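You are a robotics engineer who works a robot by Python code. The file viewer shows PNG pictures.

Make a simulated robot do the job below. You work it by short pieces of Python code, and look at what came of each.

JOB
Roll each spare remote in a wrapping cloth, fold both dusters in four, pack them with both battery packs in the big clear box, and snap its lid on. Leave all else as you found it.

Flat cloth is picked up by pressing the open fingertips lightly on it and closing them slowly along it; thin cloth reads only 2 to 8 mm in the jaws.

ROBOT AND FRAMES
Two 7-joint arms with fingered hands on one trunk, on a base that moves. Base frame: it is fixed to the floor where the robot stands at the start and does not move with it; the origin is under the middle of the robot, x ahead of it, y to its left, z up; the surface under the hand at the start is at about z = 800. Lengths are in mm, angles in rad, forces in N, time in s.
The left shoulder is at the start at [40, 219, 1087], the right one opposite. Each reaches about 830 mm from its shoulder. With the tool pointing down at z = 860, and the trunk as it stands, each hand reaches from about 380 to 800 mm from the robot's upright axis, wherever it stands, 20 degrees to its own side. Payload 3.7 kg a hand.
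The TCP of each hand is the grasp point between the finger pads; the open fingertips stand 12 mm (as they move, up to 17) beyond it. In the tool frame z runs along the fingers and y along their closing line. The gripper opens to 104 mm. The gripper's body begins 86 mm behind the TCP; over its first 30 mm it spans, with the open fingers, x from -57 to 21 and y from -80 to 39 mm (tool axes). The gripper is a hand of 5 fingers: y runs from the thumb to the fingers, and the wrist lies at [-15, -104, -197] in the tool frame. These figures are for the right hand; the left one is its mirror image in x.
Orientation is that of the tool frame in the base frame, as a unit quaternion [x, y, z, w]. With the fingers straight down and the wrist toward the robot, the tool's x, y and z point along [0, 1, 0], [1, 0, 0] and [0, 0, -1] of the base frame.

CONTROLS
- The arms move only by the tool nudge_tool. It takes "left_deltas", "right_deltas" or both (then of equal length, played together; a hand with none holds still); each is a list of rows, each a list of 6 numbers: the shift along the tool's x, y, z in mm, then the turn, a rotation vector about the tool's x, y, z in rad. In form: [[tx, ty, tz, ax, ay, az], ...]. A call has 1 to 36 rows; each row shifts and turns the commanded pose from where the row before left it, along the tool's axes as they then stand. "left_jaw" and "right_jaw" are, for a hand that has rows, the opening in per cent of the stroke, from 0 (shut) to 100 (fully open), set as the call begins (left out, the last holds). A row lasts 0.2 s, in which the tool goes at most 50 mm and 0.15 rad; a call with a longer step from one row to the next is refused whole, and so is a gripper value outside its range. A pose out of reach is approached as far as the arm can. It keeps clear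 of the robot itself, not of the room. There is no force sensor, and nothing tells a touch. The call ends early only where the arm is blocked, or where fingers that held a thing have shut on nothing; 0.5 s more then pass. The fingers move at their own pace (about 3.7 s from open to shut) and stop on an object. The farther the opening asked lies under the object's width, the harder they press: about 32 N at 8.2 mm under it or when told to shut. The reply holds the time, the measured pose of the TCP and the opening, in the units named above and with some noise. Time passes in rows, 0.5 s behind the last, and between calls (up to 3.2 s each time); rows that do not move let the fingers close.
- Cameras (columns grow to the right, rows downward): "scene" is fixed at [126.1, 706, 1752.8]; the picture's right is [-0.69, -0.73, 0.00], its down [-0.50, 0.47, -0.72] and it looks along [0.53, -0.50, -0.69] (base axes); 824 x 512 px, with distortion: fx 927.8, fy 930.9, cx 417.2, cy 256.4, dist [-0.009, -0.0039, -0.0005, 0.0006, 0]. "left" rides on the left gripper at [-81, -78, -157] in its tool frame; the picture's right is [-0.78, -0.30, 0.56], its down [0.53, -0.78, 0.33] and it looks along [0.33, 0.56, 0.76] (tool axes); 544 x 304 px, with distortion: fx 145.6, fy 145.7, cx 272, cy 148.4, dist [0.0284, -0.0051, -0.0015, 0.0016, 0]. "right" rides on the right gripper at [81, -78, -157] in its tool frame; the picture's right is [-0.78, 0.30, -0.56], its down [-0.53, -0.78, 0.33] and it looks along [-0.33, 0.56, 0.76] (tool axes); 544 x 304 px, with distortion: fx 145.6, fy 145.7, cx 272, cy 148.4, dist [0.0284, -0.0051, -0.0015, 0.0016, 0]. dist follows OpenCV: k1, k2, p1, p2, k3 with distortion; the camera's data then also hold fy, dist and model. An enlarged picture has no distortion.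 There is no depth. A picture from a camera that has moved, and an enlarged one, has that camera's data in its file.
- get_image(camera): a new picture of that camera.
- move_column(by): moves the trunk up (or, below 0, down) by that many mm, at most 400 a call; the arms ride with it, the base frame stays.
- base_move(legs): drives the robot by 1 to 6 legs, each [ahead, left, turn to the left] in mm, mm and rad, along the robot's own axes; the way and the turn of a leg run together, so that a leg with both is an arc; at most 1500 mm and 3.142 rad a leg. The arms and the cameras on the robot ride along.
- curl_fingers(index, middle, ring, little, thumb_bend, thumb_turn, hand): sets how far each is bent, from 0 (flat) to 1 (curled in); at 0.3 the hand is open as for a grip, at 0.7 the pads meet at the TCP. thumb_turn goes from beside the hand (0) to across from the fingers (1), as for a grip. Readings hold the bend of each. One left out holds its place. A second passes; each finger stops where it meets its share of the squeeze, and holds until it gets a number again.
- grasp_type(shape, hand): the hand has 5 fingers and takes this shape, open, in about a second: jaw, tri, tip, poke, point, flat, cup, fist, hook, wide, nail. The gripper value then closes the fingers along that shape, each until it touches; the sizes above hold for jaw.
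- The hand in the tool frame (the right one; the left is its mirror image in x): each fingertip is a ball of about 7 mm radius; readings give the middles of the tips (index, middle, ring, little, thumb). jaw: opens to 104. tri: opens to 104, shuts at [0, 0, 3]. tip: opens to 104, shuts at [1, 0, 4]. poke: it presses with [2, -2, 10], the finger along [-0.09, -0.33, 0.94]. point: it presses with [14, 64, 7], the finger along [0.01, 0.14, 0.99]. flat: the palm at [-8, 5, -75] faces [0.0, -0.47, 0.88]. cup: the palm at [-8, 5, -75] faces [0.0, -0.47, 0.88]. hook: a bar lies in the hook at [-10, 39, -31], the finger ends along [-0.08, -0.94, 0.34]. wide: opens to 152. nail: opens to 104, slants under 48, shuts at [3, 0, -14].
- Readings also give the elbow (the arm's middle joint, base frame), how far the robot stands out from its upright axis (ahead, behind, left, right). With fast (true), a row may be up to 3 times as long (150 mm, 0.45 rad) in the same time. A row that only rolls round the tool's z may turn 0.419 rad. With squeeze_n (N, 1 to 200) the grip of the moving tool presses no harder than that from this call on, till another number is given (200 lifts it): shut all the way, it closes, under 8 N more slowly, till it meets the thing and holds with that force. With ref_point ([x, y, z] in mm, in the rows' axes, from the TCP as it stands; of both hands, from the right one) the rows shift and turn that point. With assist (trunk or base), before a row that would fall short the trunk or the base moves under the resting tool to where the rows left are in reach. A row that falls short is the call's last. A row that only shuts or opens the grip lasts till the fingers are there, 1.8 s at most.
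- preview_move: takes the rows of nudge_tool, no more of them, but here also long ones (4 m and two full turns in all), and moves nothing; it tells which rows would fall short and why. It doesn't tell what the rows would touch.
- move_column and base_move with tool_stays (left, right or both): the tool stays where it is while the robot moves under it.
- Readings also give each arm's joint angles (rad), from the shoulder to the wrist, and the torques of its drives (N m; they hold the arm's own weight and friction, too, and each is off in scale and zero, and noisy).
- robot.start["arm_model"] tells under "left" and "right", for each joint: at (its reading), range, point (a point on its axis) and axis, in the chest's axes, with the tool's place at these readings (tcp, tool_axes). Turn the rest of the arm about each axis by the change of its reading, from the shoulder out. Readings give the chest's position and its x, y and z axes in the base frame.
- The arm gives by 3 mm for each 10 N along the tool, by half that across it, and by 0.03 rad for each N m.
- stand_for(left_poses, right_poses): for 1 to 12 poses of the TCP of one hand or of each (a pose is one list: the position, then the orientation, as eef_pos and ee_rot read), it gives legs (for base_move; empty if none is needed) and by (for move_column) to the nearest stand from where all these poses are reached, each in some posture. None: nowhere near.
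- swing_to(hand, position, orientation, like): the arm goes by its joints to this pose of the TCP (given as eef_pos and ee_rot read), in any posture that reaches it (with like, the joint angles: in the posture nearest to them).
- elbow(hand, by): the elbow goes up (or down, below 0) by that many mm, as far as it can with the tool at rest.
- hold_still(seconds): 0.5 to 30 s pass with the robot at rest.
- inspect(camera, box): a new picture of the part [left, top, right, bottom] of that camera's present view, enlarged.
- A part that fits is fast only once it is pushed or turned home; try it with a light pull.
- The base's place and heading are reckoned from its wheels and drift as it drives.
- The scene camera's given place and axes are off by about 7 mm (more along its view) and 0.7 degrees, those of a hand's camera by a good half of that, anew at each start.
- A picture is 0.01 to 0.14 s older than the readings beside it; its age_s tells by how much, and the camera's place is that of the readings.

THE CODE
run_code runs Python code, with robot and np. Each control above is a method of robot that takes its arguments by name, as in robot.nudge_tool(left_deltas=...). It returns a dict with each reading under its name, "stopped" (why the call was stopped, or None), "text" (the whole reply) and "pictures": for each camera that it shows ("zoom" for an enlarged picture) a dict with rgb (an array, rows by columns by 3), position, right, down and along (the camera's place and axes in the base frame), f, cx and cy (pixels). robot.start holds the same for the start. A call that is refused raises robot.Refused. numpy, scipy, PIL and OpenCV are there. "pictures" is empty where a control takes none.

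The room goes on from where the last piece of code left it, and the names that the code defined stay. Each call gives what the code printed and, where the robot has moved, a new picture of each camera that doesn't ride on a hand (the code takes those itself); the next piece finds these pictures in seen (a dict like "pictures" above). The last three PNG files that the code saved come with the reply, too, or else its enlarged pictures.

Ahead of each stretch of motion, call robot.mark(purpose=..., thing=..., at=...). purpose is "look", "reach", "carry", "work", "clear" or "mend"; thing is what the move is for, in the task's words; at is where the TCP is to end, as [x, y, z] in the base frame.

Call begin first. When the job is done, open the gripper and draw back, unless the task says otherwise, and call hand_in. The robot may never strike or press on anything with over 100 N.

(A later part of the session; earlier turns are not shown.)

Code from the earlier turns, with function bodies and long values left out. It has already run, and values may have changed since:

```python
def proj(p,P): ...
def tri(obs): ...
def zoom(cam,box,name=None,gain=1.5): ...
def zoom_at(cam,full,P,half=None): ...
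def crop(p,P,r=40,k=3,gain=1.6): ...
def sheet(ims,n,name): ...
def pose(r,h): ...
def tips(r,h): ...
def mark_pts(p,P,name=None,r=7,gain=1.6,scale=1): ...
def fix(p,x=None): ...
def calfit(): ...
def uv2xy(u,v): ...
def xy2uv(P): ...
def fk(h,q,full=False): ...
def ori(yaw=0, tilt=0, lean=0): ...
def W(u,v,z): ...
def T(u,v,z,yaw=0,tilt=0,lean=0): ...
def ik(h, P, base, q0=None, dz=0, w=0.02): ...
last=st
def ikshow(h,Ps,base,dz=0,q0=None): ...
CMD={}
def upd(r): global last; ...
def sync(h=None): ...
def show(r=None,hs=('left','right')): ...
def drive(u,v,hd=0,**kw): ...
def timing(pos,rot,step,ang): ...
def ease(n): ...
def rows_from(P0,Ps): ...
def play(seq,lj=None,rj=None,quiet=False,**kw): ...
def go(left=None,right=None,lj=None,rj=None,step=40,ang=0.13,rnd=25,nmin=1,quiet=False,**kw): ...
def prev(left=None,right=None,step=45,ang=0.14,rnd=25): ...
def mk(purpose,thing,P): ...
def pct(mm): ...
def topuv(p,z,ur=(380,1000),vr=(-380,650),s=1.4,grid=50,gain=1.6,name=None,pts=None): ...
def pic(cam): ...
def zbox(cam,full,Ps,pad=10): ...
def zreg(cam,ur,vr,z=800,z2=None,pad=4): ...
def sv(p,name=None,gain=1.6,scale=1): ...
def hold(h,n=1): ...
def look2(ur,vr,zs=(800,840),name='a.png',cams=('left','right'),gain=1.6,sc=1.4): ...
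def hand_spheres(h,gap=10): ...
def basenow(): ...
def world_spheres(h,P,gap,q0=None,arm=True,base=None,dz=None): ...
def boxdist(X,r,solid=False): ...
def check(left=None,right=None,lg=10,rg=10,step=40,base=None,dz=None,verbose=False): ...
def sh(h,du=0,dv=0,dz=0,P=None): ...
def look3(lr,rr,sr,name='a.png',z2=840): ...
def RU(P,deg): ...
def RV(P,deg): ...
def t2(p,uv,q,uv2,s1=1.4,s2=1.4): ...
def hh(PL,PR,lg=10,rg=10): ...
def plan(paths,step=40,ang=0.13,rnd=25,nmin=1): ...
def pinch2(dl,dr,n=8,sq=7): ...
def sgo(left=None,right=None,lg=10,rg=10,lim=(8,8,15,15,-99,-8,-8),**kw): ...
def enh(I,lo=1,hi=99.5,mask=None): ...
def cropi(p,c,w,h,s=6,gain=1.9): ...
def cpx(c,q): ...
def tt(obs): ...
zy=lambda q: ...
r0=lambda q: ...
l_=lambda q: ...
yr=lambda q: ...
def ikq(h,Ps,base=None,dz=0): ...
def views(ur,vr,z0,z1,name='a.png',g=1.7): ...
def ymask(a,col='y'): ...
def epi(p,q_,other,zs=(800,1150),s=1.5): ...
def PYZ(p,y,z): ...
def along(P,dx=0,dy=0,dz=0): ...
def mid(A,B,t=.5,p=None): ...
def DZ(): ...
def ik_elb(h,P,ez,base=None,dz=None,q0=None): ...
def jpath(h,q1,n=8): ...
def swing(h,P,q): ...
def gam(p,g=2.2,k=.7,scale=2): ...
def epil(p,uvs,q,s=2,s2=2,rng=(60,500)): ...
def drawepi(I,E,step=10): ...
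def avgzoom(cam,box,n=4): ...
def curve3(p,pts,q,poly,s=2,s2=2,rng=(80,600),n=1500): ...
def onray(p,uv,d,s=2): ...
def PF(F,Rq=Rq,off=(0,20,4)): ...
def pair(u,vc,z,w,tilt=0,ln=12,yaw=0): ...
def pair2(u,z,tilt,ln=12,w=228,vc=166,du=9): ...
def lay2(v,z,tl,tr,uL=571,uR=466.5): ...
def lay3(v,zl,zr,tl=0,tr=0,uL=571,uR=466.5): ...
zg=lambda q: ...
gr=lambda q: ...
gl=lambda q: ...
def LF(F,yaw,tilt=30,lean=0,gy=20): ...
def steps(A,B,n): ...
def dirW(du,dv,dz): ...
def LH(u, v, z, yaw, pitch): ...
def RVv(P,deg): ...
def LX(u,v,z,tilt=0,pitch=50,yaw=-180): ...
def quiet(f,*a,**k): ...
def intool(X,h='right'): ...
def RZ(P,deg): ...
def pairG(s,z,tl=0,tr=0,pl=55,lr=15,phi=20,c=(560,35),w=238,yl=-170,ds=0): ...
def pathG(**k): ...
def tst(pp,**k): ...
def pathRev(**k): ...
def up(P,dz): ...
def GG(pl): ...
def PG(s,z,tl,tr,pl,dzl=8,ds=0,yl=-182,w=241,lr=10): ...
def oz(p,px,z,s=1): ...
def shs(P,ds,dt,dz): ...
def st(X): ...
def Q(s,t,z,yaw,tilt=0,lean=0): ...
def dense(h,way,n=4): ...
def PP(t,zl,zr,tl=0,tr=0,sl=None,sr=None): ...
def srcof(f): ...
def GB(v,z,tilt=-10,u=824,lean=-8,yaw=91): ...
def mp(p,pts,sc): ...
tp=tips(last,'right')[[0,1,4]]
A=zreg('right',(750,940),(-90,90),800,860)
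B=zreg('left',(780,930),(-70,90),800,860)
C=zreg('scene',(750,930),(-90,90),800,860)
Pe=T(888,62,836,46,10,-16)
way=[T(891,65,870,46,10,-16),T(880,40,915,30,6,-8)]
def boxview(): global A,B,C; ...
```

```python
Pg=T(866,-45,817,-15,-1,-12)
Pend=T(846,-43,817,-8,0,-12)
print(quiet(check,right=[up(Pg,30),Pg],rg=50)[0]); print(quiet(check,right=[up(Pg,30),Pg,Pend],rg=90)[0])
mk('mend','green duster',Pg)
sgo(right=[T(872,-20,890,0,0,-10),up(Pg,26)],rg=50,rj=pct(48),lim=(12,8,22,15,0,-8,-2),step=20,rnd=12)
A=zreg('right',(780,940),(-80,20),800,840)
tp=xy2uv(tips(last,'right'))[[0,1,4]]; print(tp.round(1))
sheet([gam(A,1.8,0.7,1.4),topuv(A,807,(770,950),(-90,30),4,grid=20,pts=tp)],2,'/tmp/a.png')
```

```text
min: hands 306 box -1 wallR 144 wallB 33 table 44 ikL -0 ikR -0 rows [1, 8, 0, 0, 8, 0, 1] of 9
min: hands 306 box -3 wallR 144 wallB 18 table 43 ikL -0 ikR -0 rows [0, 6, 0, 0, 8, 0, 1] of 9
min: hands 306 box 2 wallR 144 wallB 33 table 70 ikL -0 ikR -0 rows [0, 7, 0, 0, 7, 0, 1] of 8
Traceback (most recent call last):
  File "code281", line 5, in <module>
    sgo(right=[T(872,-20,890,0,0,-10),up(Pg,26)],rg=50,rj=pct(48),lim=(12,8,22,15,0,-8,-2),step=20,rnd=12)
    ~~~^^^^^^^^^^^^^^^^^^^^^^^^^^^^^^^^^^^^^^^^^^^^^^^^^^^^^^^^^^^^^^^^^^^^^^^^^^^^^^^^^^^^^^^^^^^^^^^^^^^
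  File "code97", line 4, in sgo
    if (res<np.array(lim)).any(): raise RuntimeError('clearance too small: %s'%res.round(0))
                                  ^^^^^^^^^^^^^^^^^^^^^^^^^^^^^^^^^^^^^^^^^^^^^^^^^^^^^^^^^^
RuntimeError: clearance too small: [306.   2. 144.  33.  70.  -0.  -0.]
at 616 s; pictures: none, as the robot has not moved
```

```python
print(srcof(world_spheres))
def worst(h,P,g):
    X,r_,q,e=world_spheres(h,P,g,None); d=boxdist(X,r_); i=d.argmin(); return round(d[i]),np.round(X[i]),round(r_[i]),round(e)
for yaw in (-25,-15,-5):
  for tilt,lean in [(-1,-12),(3,-12),(3,-22),(6,-22)]:
    print(yaw,tilt,lean,worst('right',T(866,-45,817,yaw,tilt,lean),48),worst('right',T(846,-43,817,yaw,tilt,lean),88))
```

```text
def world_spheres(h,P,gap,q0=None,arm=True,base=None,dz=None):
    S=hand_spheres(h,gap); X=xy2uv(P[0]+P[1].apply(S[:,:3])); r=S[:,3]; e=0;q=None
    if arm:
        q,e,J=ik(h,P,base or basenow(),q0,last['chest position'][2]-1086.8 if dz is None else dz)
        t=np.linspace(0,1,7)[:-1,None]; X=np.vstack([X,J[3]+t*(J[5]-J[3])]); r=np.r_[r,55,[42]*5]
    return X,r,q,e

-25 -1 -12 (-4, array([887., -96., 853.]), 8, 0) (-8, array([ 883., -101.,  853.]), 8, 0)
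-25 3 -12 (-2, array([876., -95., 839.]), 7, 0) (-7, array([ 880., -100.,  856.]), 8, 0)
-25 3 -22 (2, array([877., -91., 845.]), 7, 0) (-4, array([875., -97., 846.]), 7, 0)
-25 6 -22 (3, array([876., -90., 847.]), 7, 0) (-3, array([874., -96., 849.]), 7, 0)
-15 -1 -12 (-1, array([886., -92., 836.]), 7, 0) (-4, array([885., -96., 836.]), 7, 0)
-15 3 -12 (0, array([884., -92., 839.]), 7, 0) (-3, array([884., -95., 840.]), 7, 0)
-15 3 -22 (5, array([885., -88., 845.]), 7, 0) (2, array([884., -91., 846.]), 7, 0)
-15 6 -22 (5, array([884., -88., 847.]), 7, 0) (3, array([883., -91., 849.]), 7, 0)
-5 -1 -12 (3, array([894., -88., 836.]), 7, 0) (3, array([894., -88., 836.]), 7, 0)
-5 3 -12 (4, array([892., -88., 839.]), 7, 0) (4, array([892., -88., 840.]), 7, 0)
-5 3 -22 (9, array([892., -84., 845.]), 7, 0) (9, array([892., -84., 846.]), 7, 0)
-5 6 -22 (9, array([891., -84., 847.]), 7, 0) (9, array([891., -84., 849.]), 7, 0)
at 616 s; pictures: none, as the robot has not moved
```

```python
Pg=T(867,-46.5,818,-12,1,-20)
sgo(right=[T(872,-20,890,0,2,-16),up(Pg,24)],rg=50,rj=pct(48),lim=(12,3,22,15,0,-8,-2),step=20,rnd=12)
A=zreg('right',(780,940),(-80,20),800,840)
tp=xy2uv(tips(last,'right'))[[0,1,4]]; print(tp.round(1))
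sheet([gam(A,1.8,0.7,1.4),topuv(A,807,(770,950),(-90,30),4,grid=20,pts=tp)],2,'/tmp/a.png')
```

```text
min: hands 302 box 6 wallR 144 wallB 33 table 66 ikL -0 ikR -0 rows [2, 7, 0, 0, 7, 0, 1] of 8
t 618.6 stopped None
  right [865.4 -46.7 842.1] err [-1.6 -0.2  0.1] [ 0.  -0.   0.1] gap 47.0 elb [ 520. -119. 1088.] q [1.06, 0.17, -1.2, 0.81, 0.28, -1.22, 0.88]
[[897.4 -46.4 835.9]
 [893.2 -63.4 842.8]
 [834.4 -41.6 838.5]]
at 619 s; pictures: scene, a.png
```

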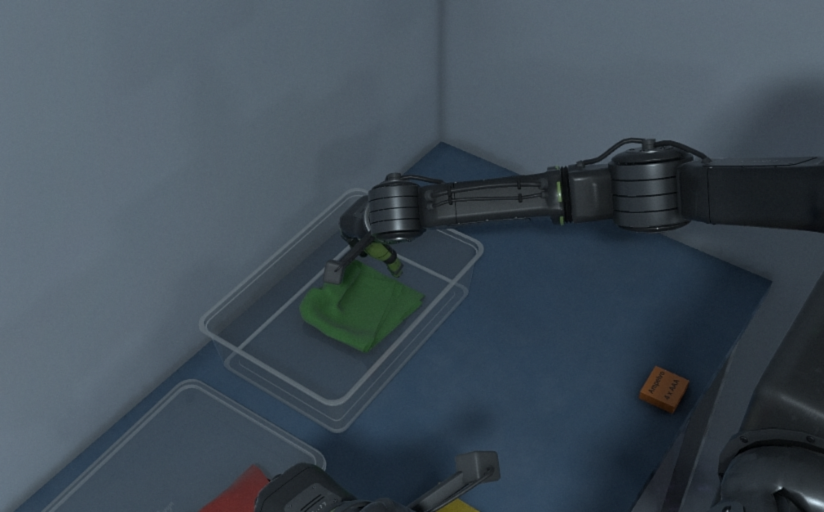

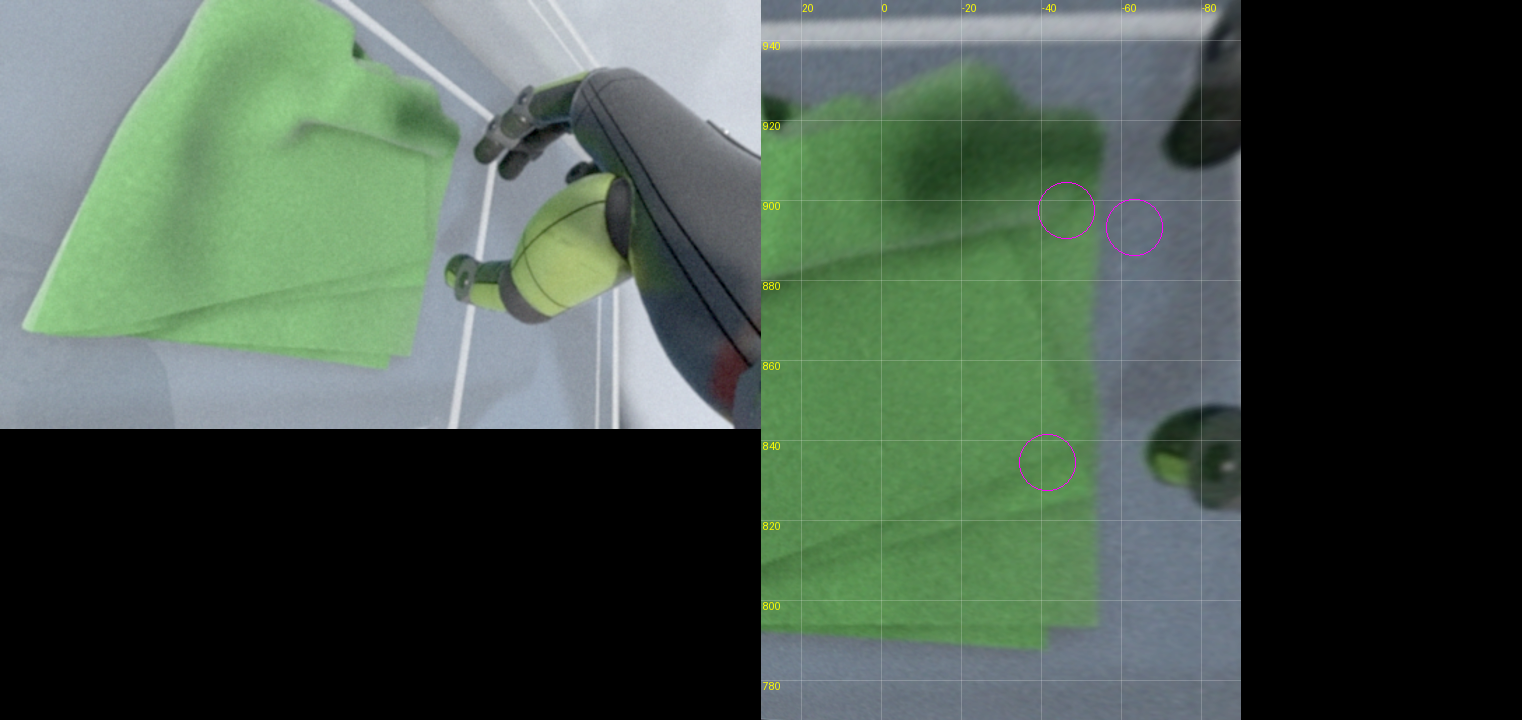

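```python
Pg=T(867.5,-46,817.5,-12,1,-20)
mk('mend','green duster',along(Pg,0,-19,0))
sgo(right=[Pg],rg=50,lim=(12,3,22,15,0,-8,-2),step=10)
seq=[along(Pg,0,-19*t,-1.0*t) for t in np.linspace(0,1,8)[1:]]
play({'right':seq+[seq[-1]]},rj=pct(86))
A=zreg('right',(770,940),(-80,20),800,840)
tp=xy2uv(tips(last,'right'))[[0,1,4]]; print(tp.round(1))
B=zreg('left',(770,940),(-80,100),800,840)
C=zreg('scene',(750,940),(-90,100),800,840)
sheet([gam(A,1.8,0.7,1.4),topuv(A,807,(770,950),(-90,30),3,grid=20,pts=tp),gam(B,1.8,0.7,1.4),gam(C,1.8,0.7,0.92)],2,'/tmp/a.png')
```

```text
min: hands 341 box 3 wallR 216 wallB 50 table 41 ikL -0 ikR -0 rows [0, 0, 0, 0, 0, 0, 0] of 1
t 619.6 stopped None
  right [866.7 -46.5 818.6] err [-0.8 -0.5  1.1] [ 0.  -0.   0.1] gap 47.4 elb [ 519. -106. 1082.] q [1.04, 0.12, -1.2, 0.7, 0.26, -1.14, 0.89]
t 621.6 stopped None
  right [847.9 -42.6 818.2] err [-1.1 -0.9  0.1] [ 0.  -0.   0.1] gap 80.7 elb [ 511. -125. 1072.] q [1.0, 0.18, -1.2, 0.86, 0.24, -1.23, 0.93]
[[895.  -45.5 812.3]
 [889.8 -61.8 818.8]
 [802.4 -33.6 814.4]]
at 622 s; pictures: scene, a.png
```

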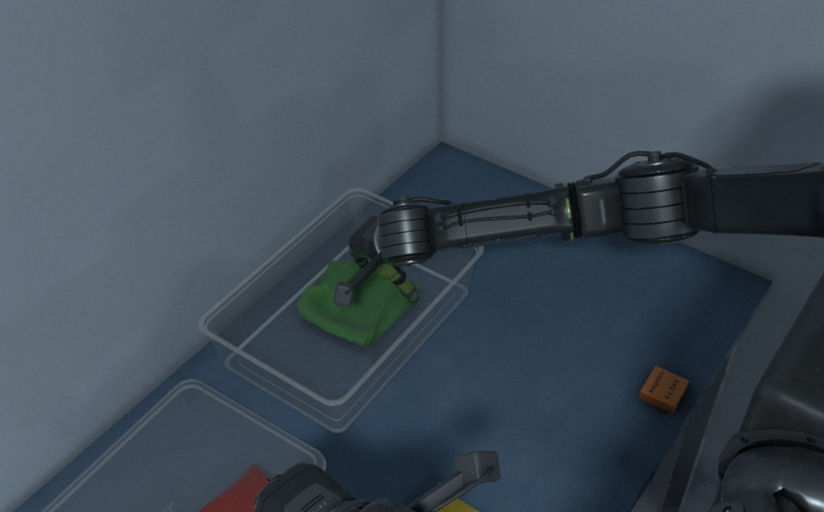

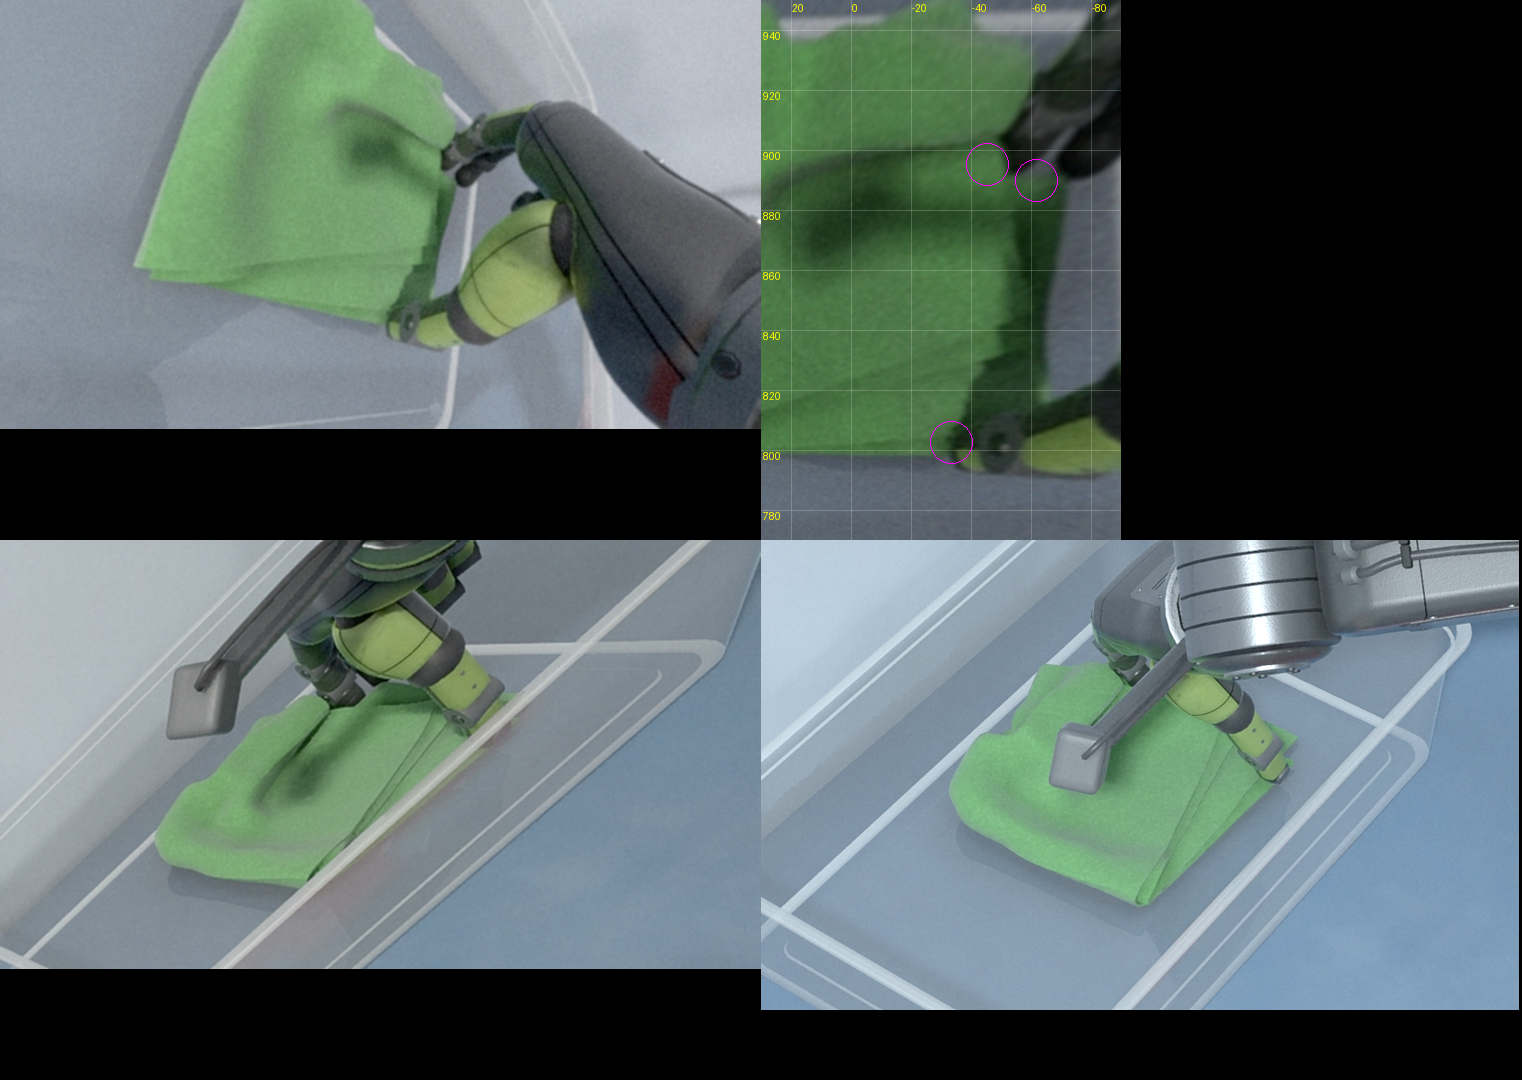

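```python
Ph=T(868,-47,842,-12,3,-20)
mk('mend','green duster',Ph)
sgo(right=[up(CMD['right'],16),Ph],rg=60,lim=(12,1,22,15,0,-8,-2),step=12,rnd=5)
play({'right':[Ph]*2},rj=pct(46))
A=zreg('right',(780,940),(-80,20),800,840)
tp=xy2uv(tips(last,'right'))[[0,1,4]]; print(tp.round(1))
B=zreg('left',(770,940),(-80,100),800,840)
sheet([gam(A,1.6,0.9,1.4),topuv(A,806,(770,950),(-90,30),4,grid=20,pts=tp),gam(B,1.8,0.7,1.4)],2,'/tmp/a.png')
```

```text
min: hands 334 box 5 wallR 197 wallB 49 table 64 ikL -0 ikR -0 rows [0, 0, 0, 0, 0, 0, 0] of 1
t 623.0 stopped None
  right [867.1 -47.5 841.5] err [-0.9 -0.5 -0.5] [ 0.2 -0.1 -0.1] gap 88.1 elb [ 519. -123. 1087.] q [1.06, 0.18, -1.23, 0.83, 0.27, -1.21, 0.92]
t 624.7 stopped None
  right [866.9 -47.5 841.5] err [-1.1 -0.5 -0.5] [ 0.2 -0.2 -0.1] gap 45.1 elb [ 519. -123. 1087.] q [1.06, 0.18, -1.23, 0.83, 0.27, -1.21, 0.92]
[[897.6 -46.4 836. ]
 [893.7 -62.8 843.5]
 [836.4 -41.8 837.6]]
at 625 s; pictures: scene, a.png
```

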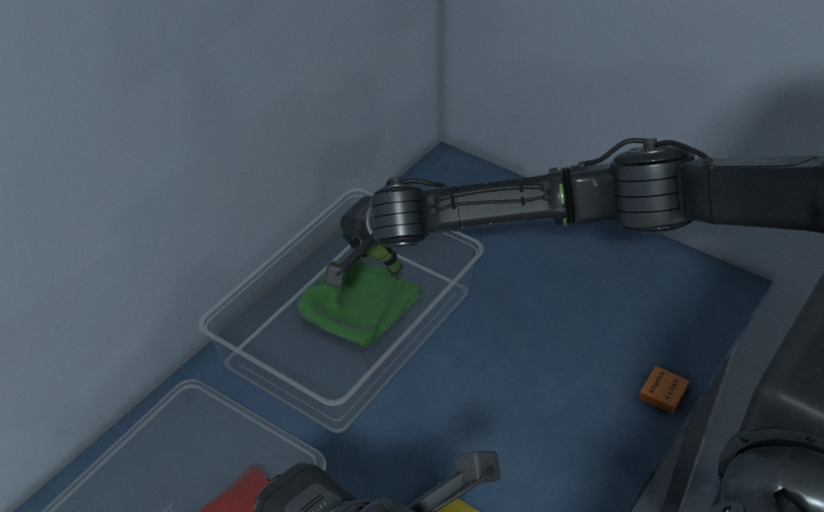

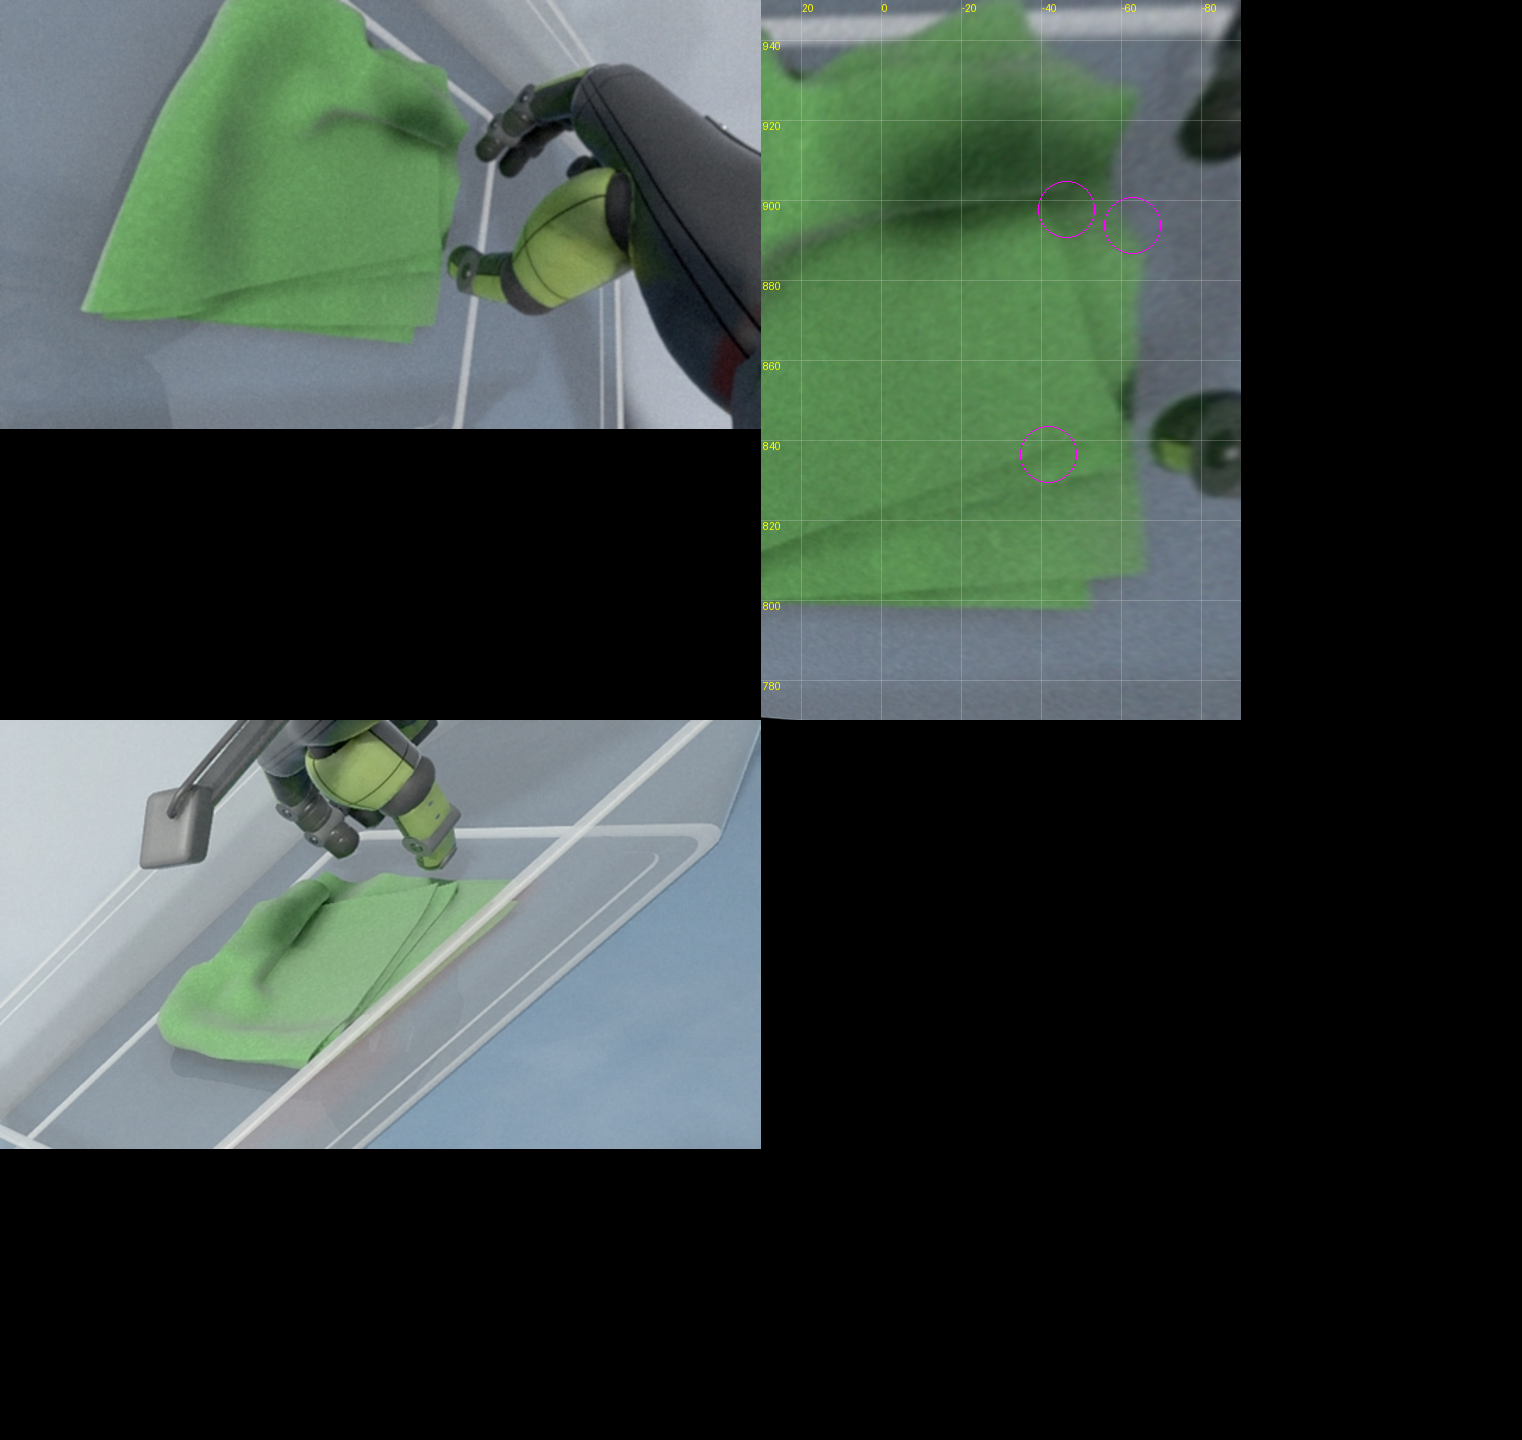

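```python
Pg=T(869.5,-52,814.5,-12,2.5,-20)
sgo(right=[Pg],rg=50,lim=(12,-3,22,15,0,-8,-2),step=10)
print(xy2uv(tips(last,'right'))[[0,1,4]].round(1))
seq=[along(Pg,0,-18*t,0) for t in (0.05,0.17,0.32,0.47,0.62,0.77,0.9,1.0)]
play({'right':seq+[seq[-1]]},rj=pct(82))
A=zreg('right',(770,940),(-80,20),800,840)
tp=xy2uv(tips(last,'right'))[[0,1,4]]; print(tp.round(1))
B=zreg('left',(770,940),(-80,100),800,840)
C=zreg('scene',(750,940),(-90,100),800,840)
sheet([gam(A,1.8,0.7,1.4),topuv(A,807,(770,950),(-90,30),3,grid=20,pts=tp),gam(B,1.8,0.7,1.4),gam(C,1.8,0.7,0.92)],2,'/tmp/a.png')
```

```text
min: hands 345 box -3 wallR 210 wallB 49 table 37 ikL -0 ikR -0 rows [0, 0, 0, 0, 0, 0, 0] of 1
Traceback (most recent call last):
  File "code286", line 2, in <module>
    sgo(right=[Pg],rg=50,lim=(12,-3,22,15,0,-8,-2),step=10)
    ~~~^^^^^^^^^^^^^^^^^^^^^^^^^^^^^^^^^^^^^^^^^^^^^^^^^^^^
  File "code97", line 4, in sgo
    if (res<np.array(lim)).any(): raise RuntimeError('clearance too small: %s'%res.round(0))
                                  ^^^^^^^^^^^^^^^^^^^^^^^^^^^^^^^^^^^^^^^^^^^^^^^^^^^^^^^^^^
RuntimeError: clearance too small: [345.  -3. 210.  49.  37.  -0.  -0.]
at 625 s; pictures: none, as the robot has not moved
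```

```python
Pg=T(869.5,-51,814.5,-12,2.5,-21)
sgo(right=[Pg],rg=50,lim=(12,-5,22,15,0,-8,-2),step=10)
print(xy2uv(tips(last,'right'))[[0,1,4]].round(1))
seq=[along(Pg,0,-18*t,0) for t in (0.05,0.17,0.32,0.47,0.62,0.77,0.9,1.0)]
play({'right':seq+[seq[-1]]},rj=pct(82))
A=zreg('right',(770,940),(-80,20),800,840)
tp=xy2uv(tips(last,'right'))[[0,1,4]]; print(tp.round(1))
B=zreg('left',(770,940),(-80,100),800,840)
C=zreg('scene',(750,940),(-90,100),800,840)
sheet([gam(A,1.8,0.7,1.4),topuv(A,807,(770,950),(-90,30),3,grid=20,pts=tp),gam(B,1.8,0.7,1.4),gam(C,1.8,0.7,0.92)],2,'/tmp/a.png')
```

```text
min: hands 342 box -2 wallR 216 wallB 49 table 37 ikL -0 ikR -0 rows [0, 0, 0, 0, 0, 0, 0] of 1
t 625.9 stopped None
  right [868.9 -50.6 817.6] err [-0.6  0.4  3.1] [-0.1  0.1  0. ] gap 46.2 elb [ 519. -106. 1082.] q [1.05, 0.12, -1.23, 0.69, 0.25, -1.13, 0.92]
[[899.6 -49.6 811.9]
 [895.7 -65.9 819.7]
 [838.2 -46.4 813.7]]
t 628.6 stopped None
  right [852.6 -46.9 817.5] err [0.7 0.4 3.8] [ 0.3  0.  -0. ] gap 83.6 elb [ 513. -122. 1075.] q [1.02, 0.18, -1.23, 0.83, 0.23, -1.21, 0.95]
[[900.7 -50.  812.6]
 [898.3 -65.7 819.1]
 [805.5 -38.3 811.5]]
at 629 s; pictures: scene, a.png
```

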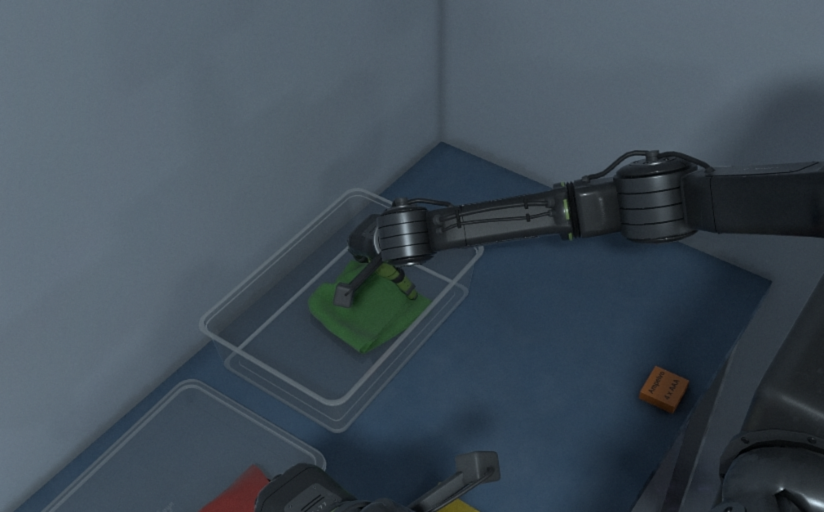

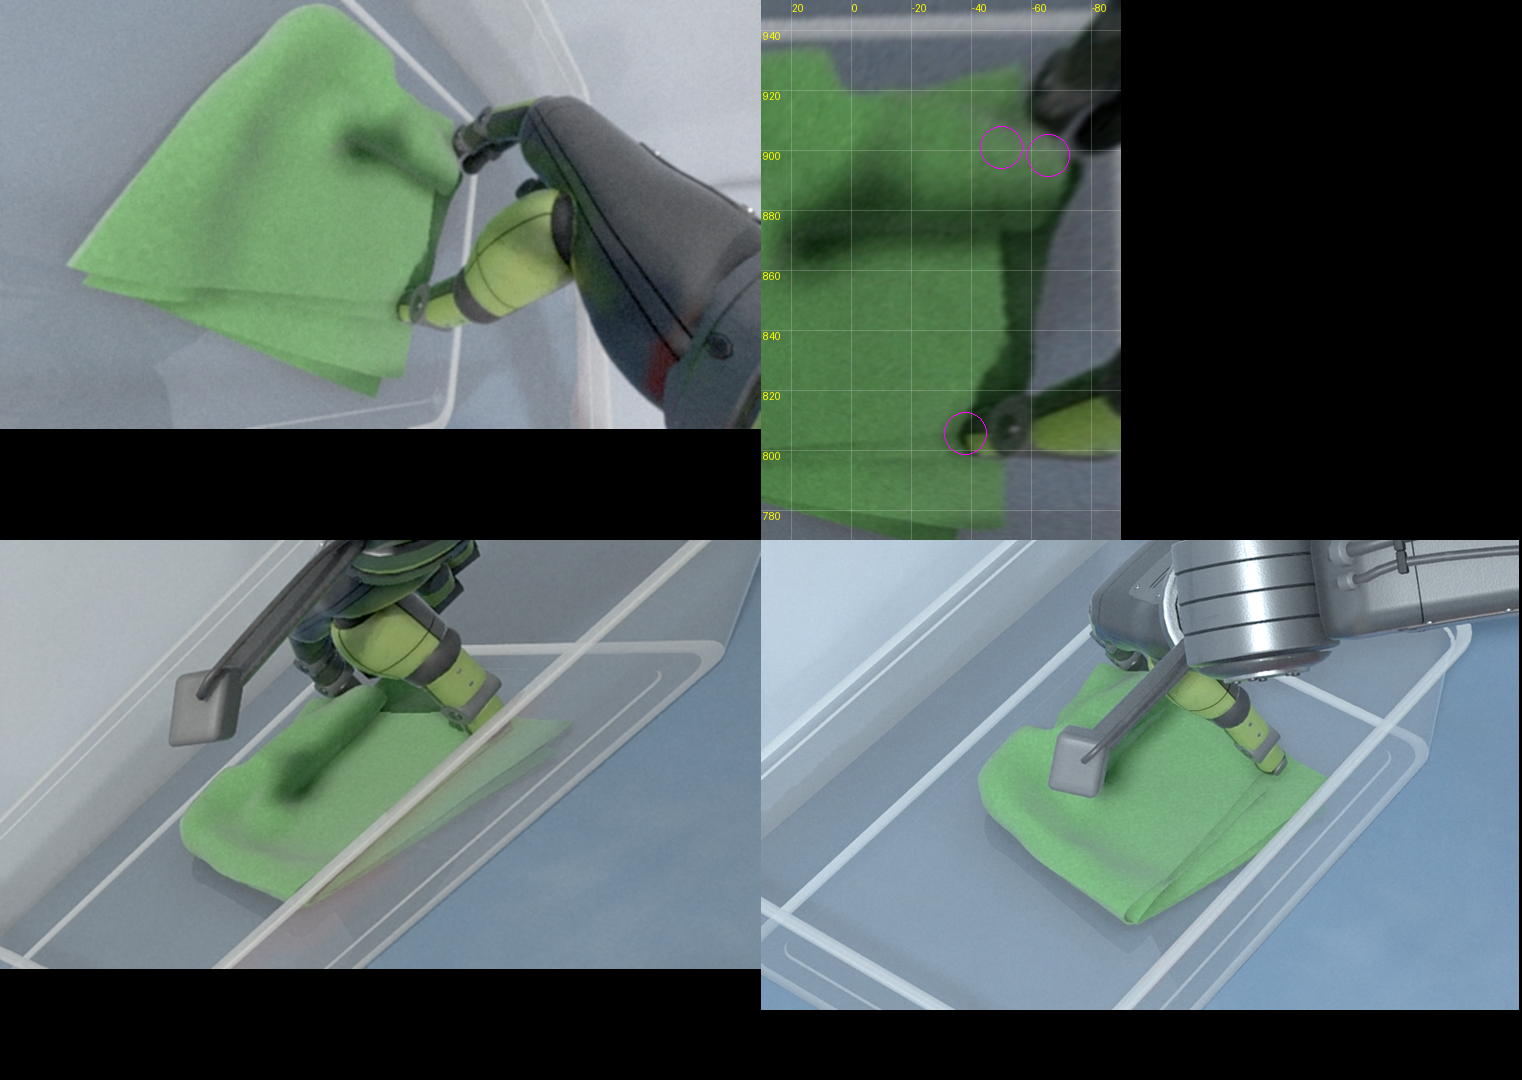

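```python
way=[up(CMD['right'],25),T(815,-20,930,10,2,-8)]
mk('clear','green duster',way[-1])
sgo(right=way,rg=80,lim=(12,-5,22,15,0,-8,-2),step=22,rnd=10)
boxview()
```

```text
min: hands 306 box 2 wallR 87 wallB 58 table 53 ikL -0 ikR -0 rows [3, 0, 5, 0, 0, 0, 1] of 6
STOPPED stopped in row 4 (right hand): the held thing left the tool; the commanded pose is now the measured one
time_s: 629.7
left_eef_pos: [504.4, 493.0, 1007.8]
left_ee_rot: [0.709, 0.7, 0.059, 0.064]
left_finger_gap: 27.0
left_shape: tri
left_bend: [0.6, 0.59, 0.95, 0.96, 0.6, 1.0]
left_fingertips: [[-9.2, 21.5, 4.1], [9.2, 21.0, 4.3], [25.3, -6.5, -54.6], [36.2, -8.1, -62.0], [0.2, -22.5, 2.7]]
left_joint angles: [0.569, 1.511, -0.78, 2.501, 0.689, -0.958, 1.038]
left_joint torques: [5.52, 8.16, 6.09, 0.08, -0.48, 0.38, -0.05]
left_elbow: [148.9, 705.0, 1213.7]
right_eef_pos: [835.2, 105.7, 863.0]
right_ee_rot: [0.677, 0.719, -0.095, 0.124]
right_finger_gap: 83.6
right_shape: tri
right_bend: [0.38, 
t 629.7 stopped stopped in row 4 (right hand): the held thing left the tool; the commanded pose is now the measured one
  right [840.9 -40.9 863. ] err [ 25.9 -20.9 -67. ] [  3.8 -10.4  15.8] gap 83.6 elb [ 509. -168. 1083.] q [1.03, 0.32, -1.22, 1.14, 0.33, -1.29, 0.88]
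at 630 s; pictures: scene, a.png
```

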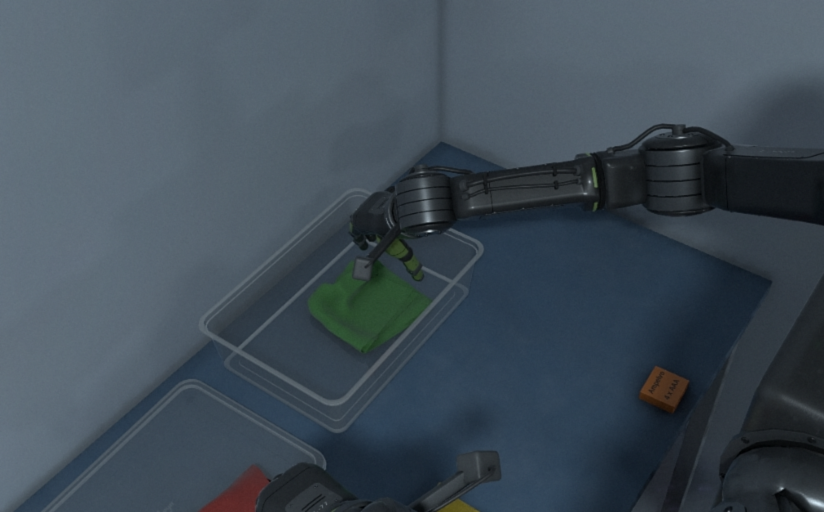

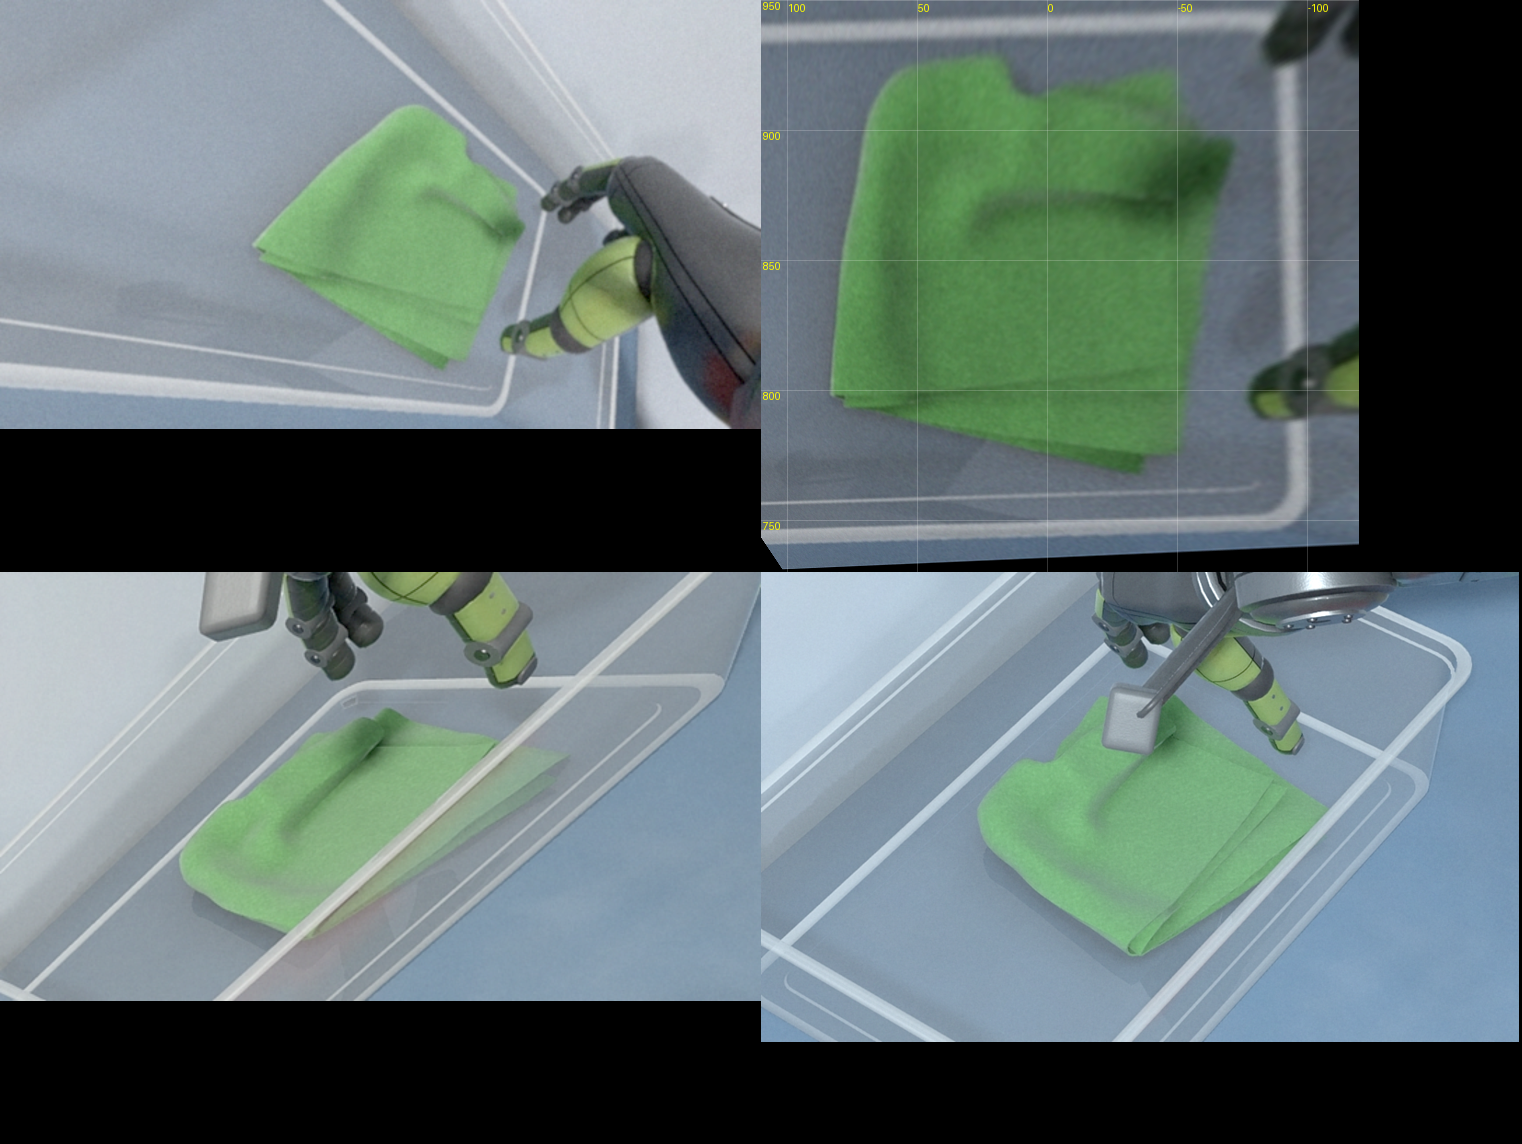

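```python
RPARK=T(790,-175,1010,68,-12,0)
HL=T(540,280,862,-88,0,0)
wr=[T(830,-45,930,10,0,-10),T(805,-110,985,45,-8,-4),RPARK]
wl=[mid(CMD['left'],HL,0.35,p=(570,360,965)),mid(CMD['left'],HL,0.8,p=(548,298,895)),HL]
mk('reach','yellow duster',T(540,280,818))
sgo(left=wl,right=wr,lg=44,rg=84,lj=pct(42),rj=pct(30),lim=(12,5,22,15,0,-8,-2),step=30,rnd=20)
B=zreg('left',(450,630),(165,345),800,820)
tp=xy2uv(tips(last,'left'))[[0,1,4]]; print(tp.round(1))
sheet([gam(B,1.6,0.8,1.4),topuv(B,808,(440,690),(150,360),3,grid=20,pts=tp)],2,'/tmp/a.png')
```

```text
min: hands 291 box 21 wallR 41 wallB 68 table 89 ikL -0 ikR -0 rows [2, 0, 10, 0, 13, 4, 11] of 14
t 633.5 stopped None
  left [540.3 280.8 862. ] err [0.3 0.8 0. ] [-0.2 -0.3 -0. ] gap 37.4 elb [ 361.  609. 1092.] q [0.66, 1.0, -1.08, 2.03, 1.46, -0.98, -0.75]
  right [ 790.3 -175.3 1009.9] err [ 0.3 -0.3 -0.1] [-0.4  0.2  0.1] gap 31.1 elb [ 491. -272. 1175.] q [1.3, 0.68, -0.98, 0.97, 1.53, -1.53, -0.97]
[[532.4 252.5 857.2]
 [550.7 252.6 858.9]
 [539.6 309.8 858.5]]
at 634 s; pictures: scene, a.png
```

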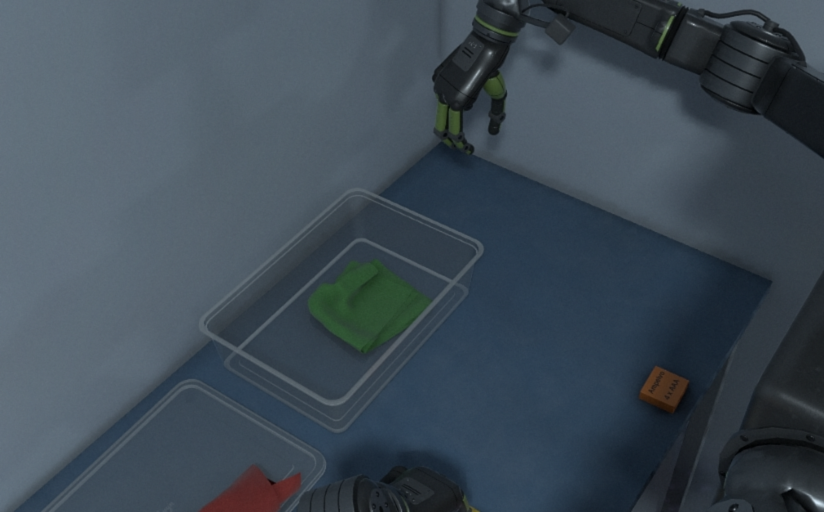

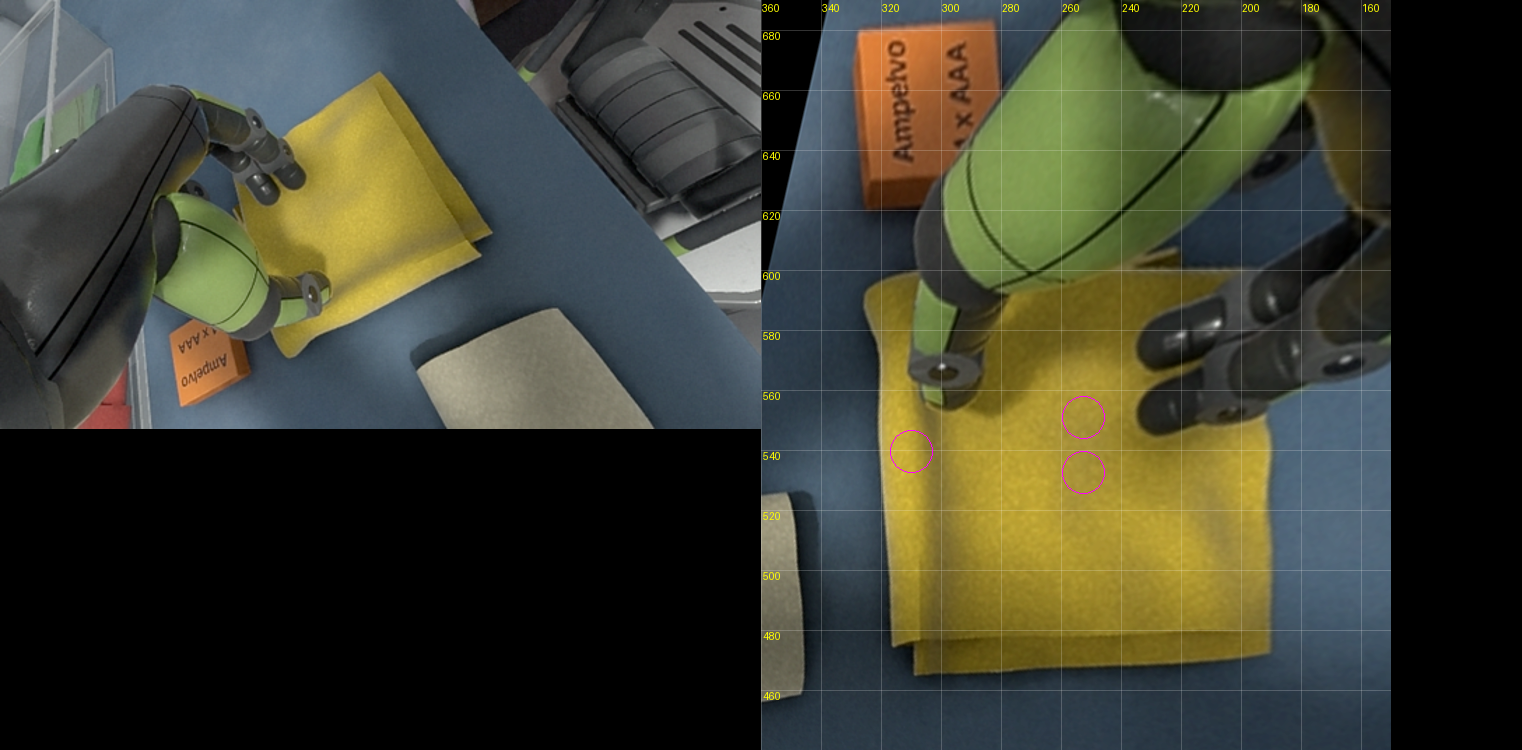

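```python
Pg=T(534,268,813,-89,0,2)
mk('reach','yellow duster',Pg)
sgo(left=[up(Pg,22),Pg],lg=44,lim=(12,5,22,15,0,-8,-2),step=14,rnd=5)
pinch2((0,0,0),None,n=8,sq=9)
B=zreg('left',(450,630),(165,345),800,830)
A=zreg('right',(450,630),(165,345),800,850)
sheet([gam(B,1.6,0.8,1.4),gam(A,1.6,0.8,1.4)],2,'/tmp/a.png')
```

```text
min: hands 436 box 120 wallR 44 wallB 113 table 40 ikL -0 ikR -0 rows [0, 0, 0, 0, 1, 0, 0] of 2
t 635.0 stopped None
  left [534.6 268.9 814.2] err [0.6 0.9 1.2] [ 0.   0.2 -0. ] gap 38.1 elb [ 357.  598. 1070.] q [0.58, 0.94, -1.13, 1.97, 1.34, -0.89, -0.8]
t 638.7 stopped None
  left [534.3 268.8 813.8] err [0.3 0.8 0.8] [ 0.   0.2 -0.1] gap 0.0 elb [ 357.  598. 1069.] q [0.58, 0.94, -1.13, 1.97, 1.33, -0.89, -0.79]
left sep [14.7 16.3] [[-8.9, 3.9, 3.8], [9.6, 5.5, 4.5], [1.4, -10.8, 3.5]]
at 639 s; pictures: scene, a.png
```

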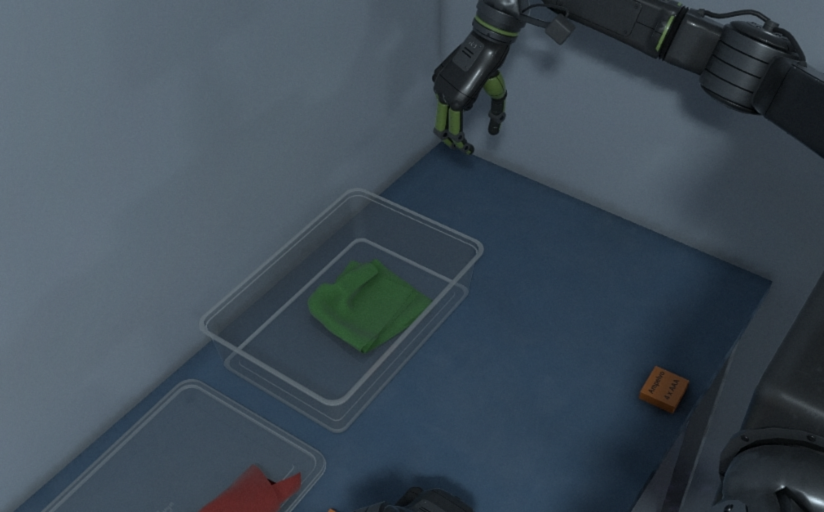

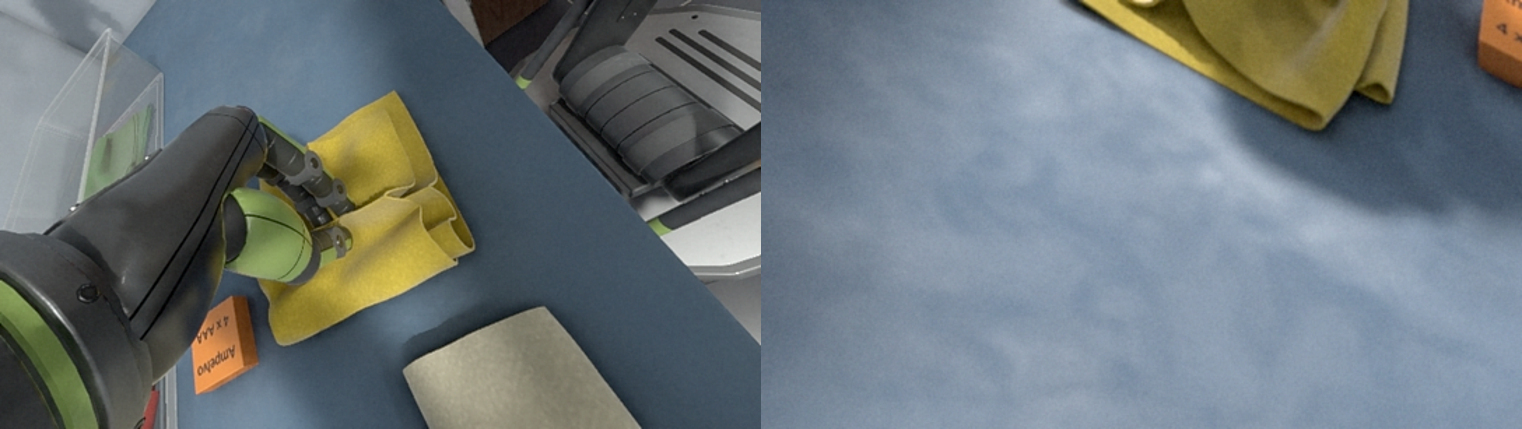

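```python
B=avgzoom('left',[240,110,380,240],4)
A=pic('right')
S_=zreg('scene',(520,640),(160,260),800,830)
print(np.round(proj(A,np.array([W(600,190,802),W(470,190,802),W(600,320,802)]))))
A2=avgzoom('right',[230,0,370,60],4)
sheet([gam(B,1.6,0.8,1.4),topuv(B,804,(440,690),(150,360),3,grid=20),gam(A2,1.6,0.8,1.4),gam(S_,1.8,0.8,0.92)],2,'/tmp/a.png')
```

```text
[[176.  19.]
 [101. -19.]
 [187. -19.]]
at 639 s; pictures: a.png
```

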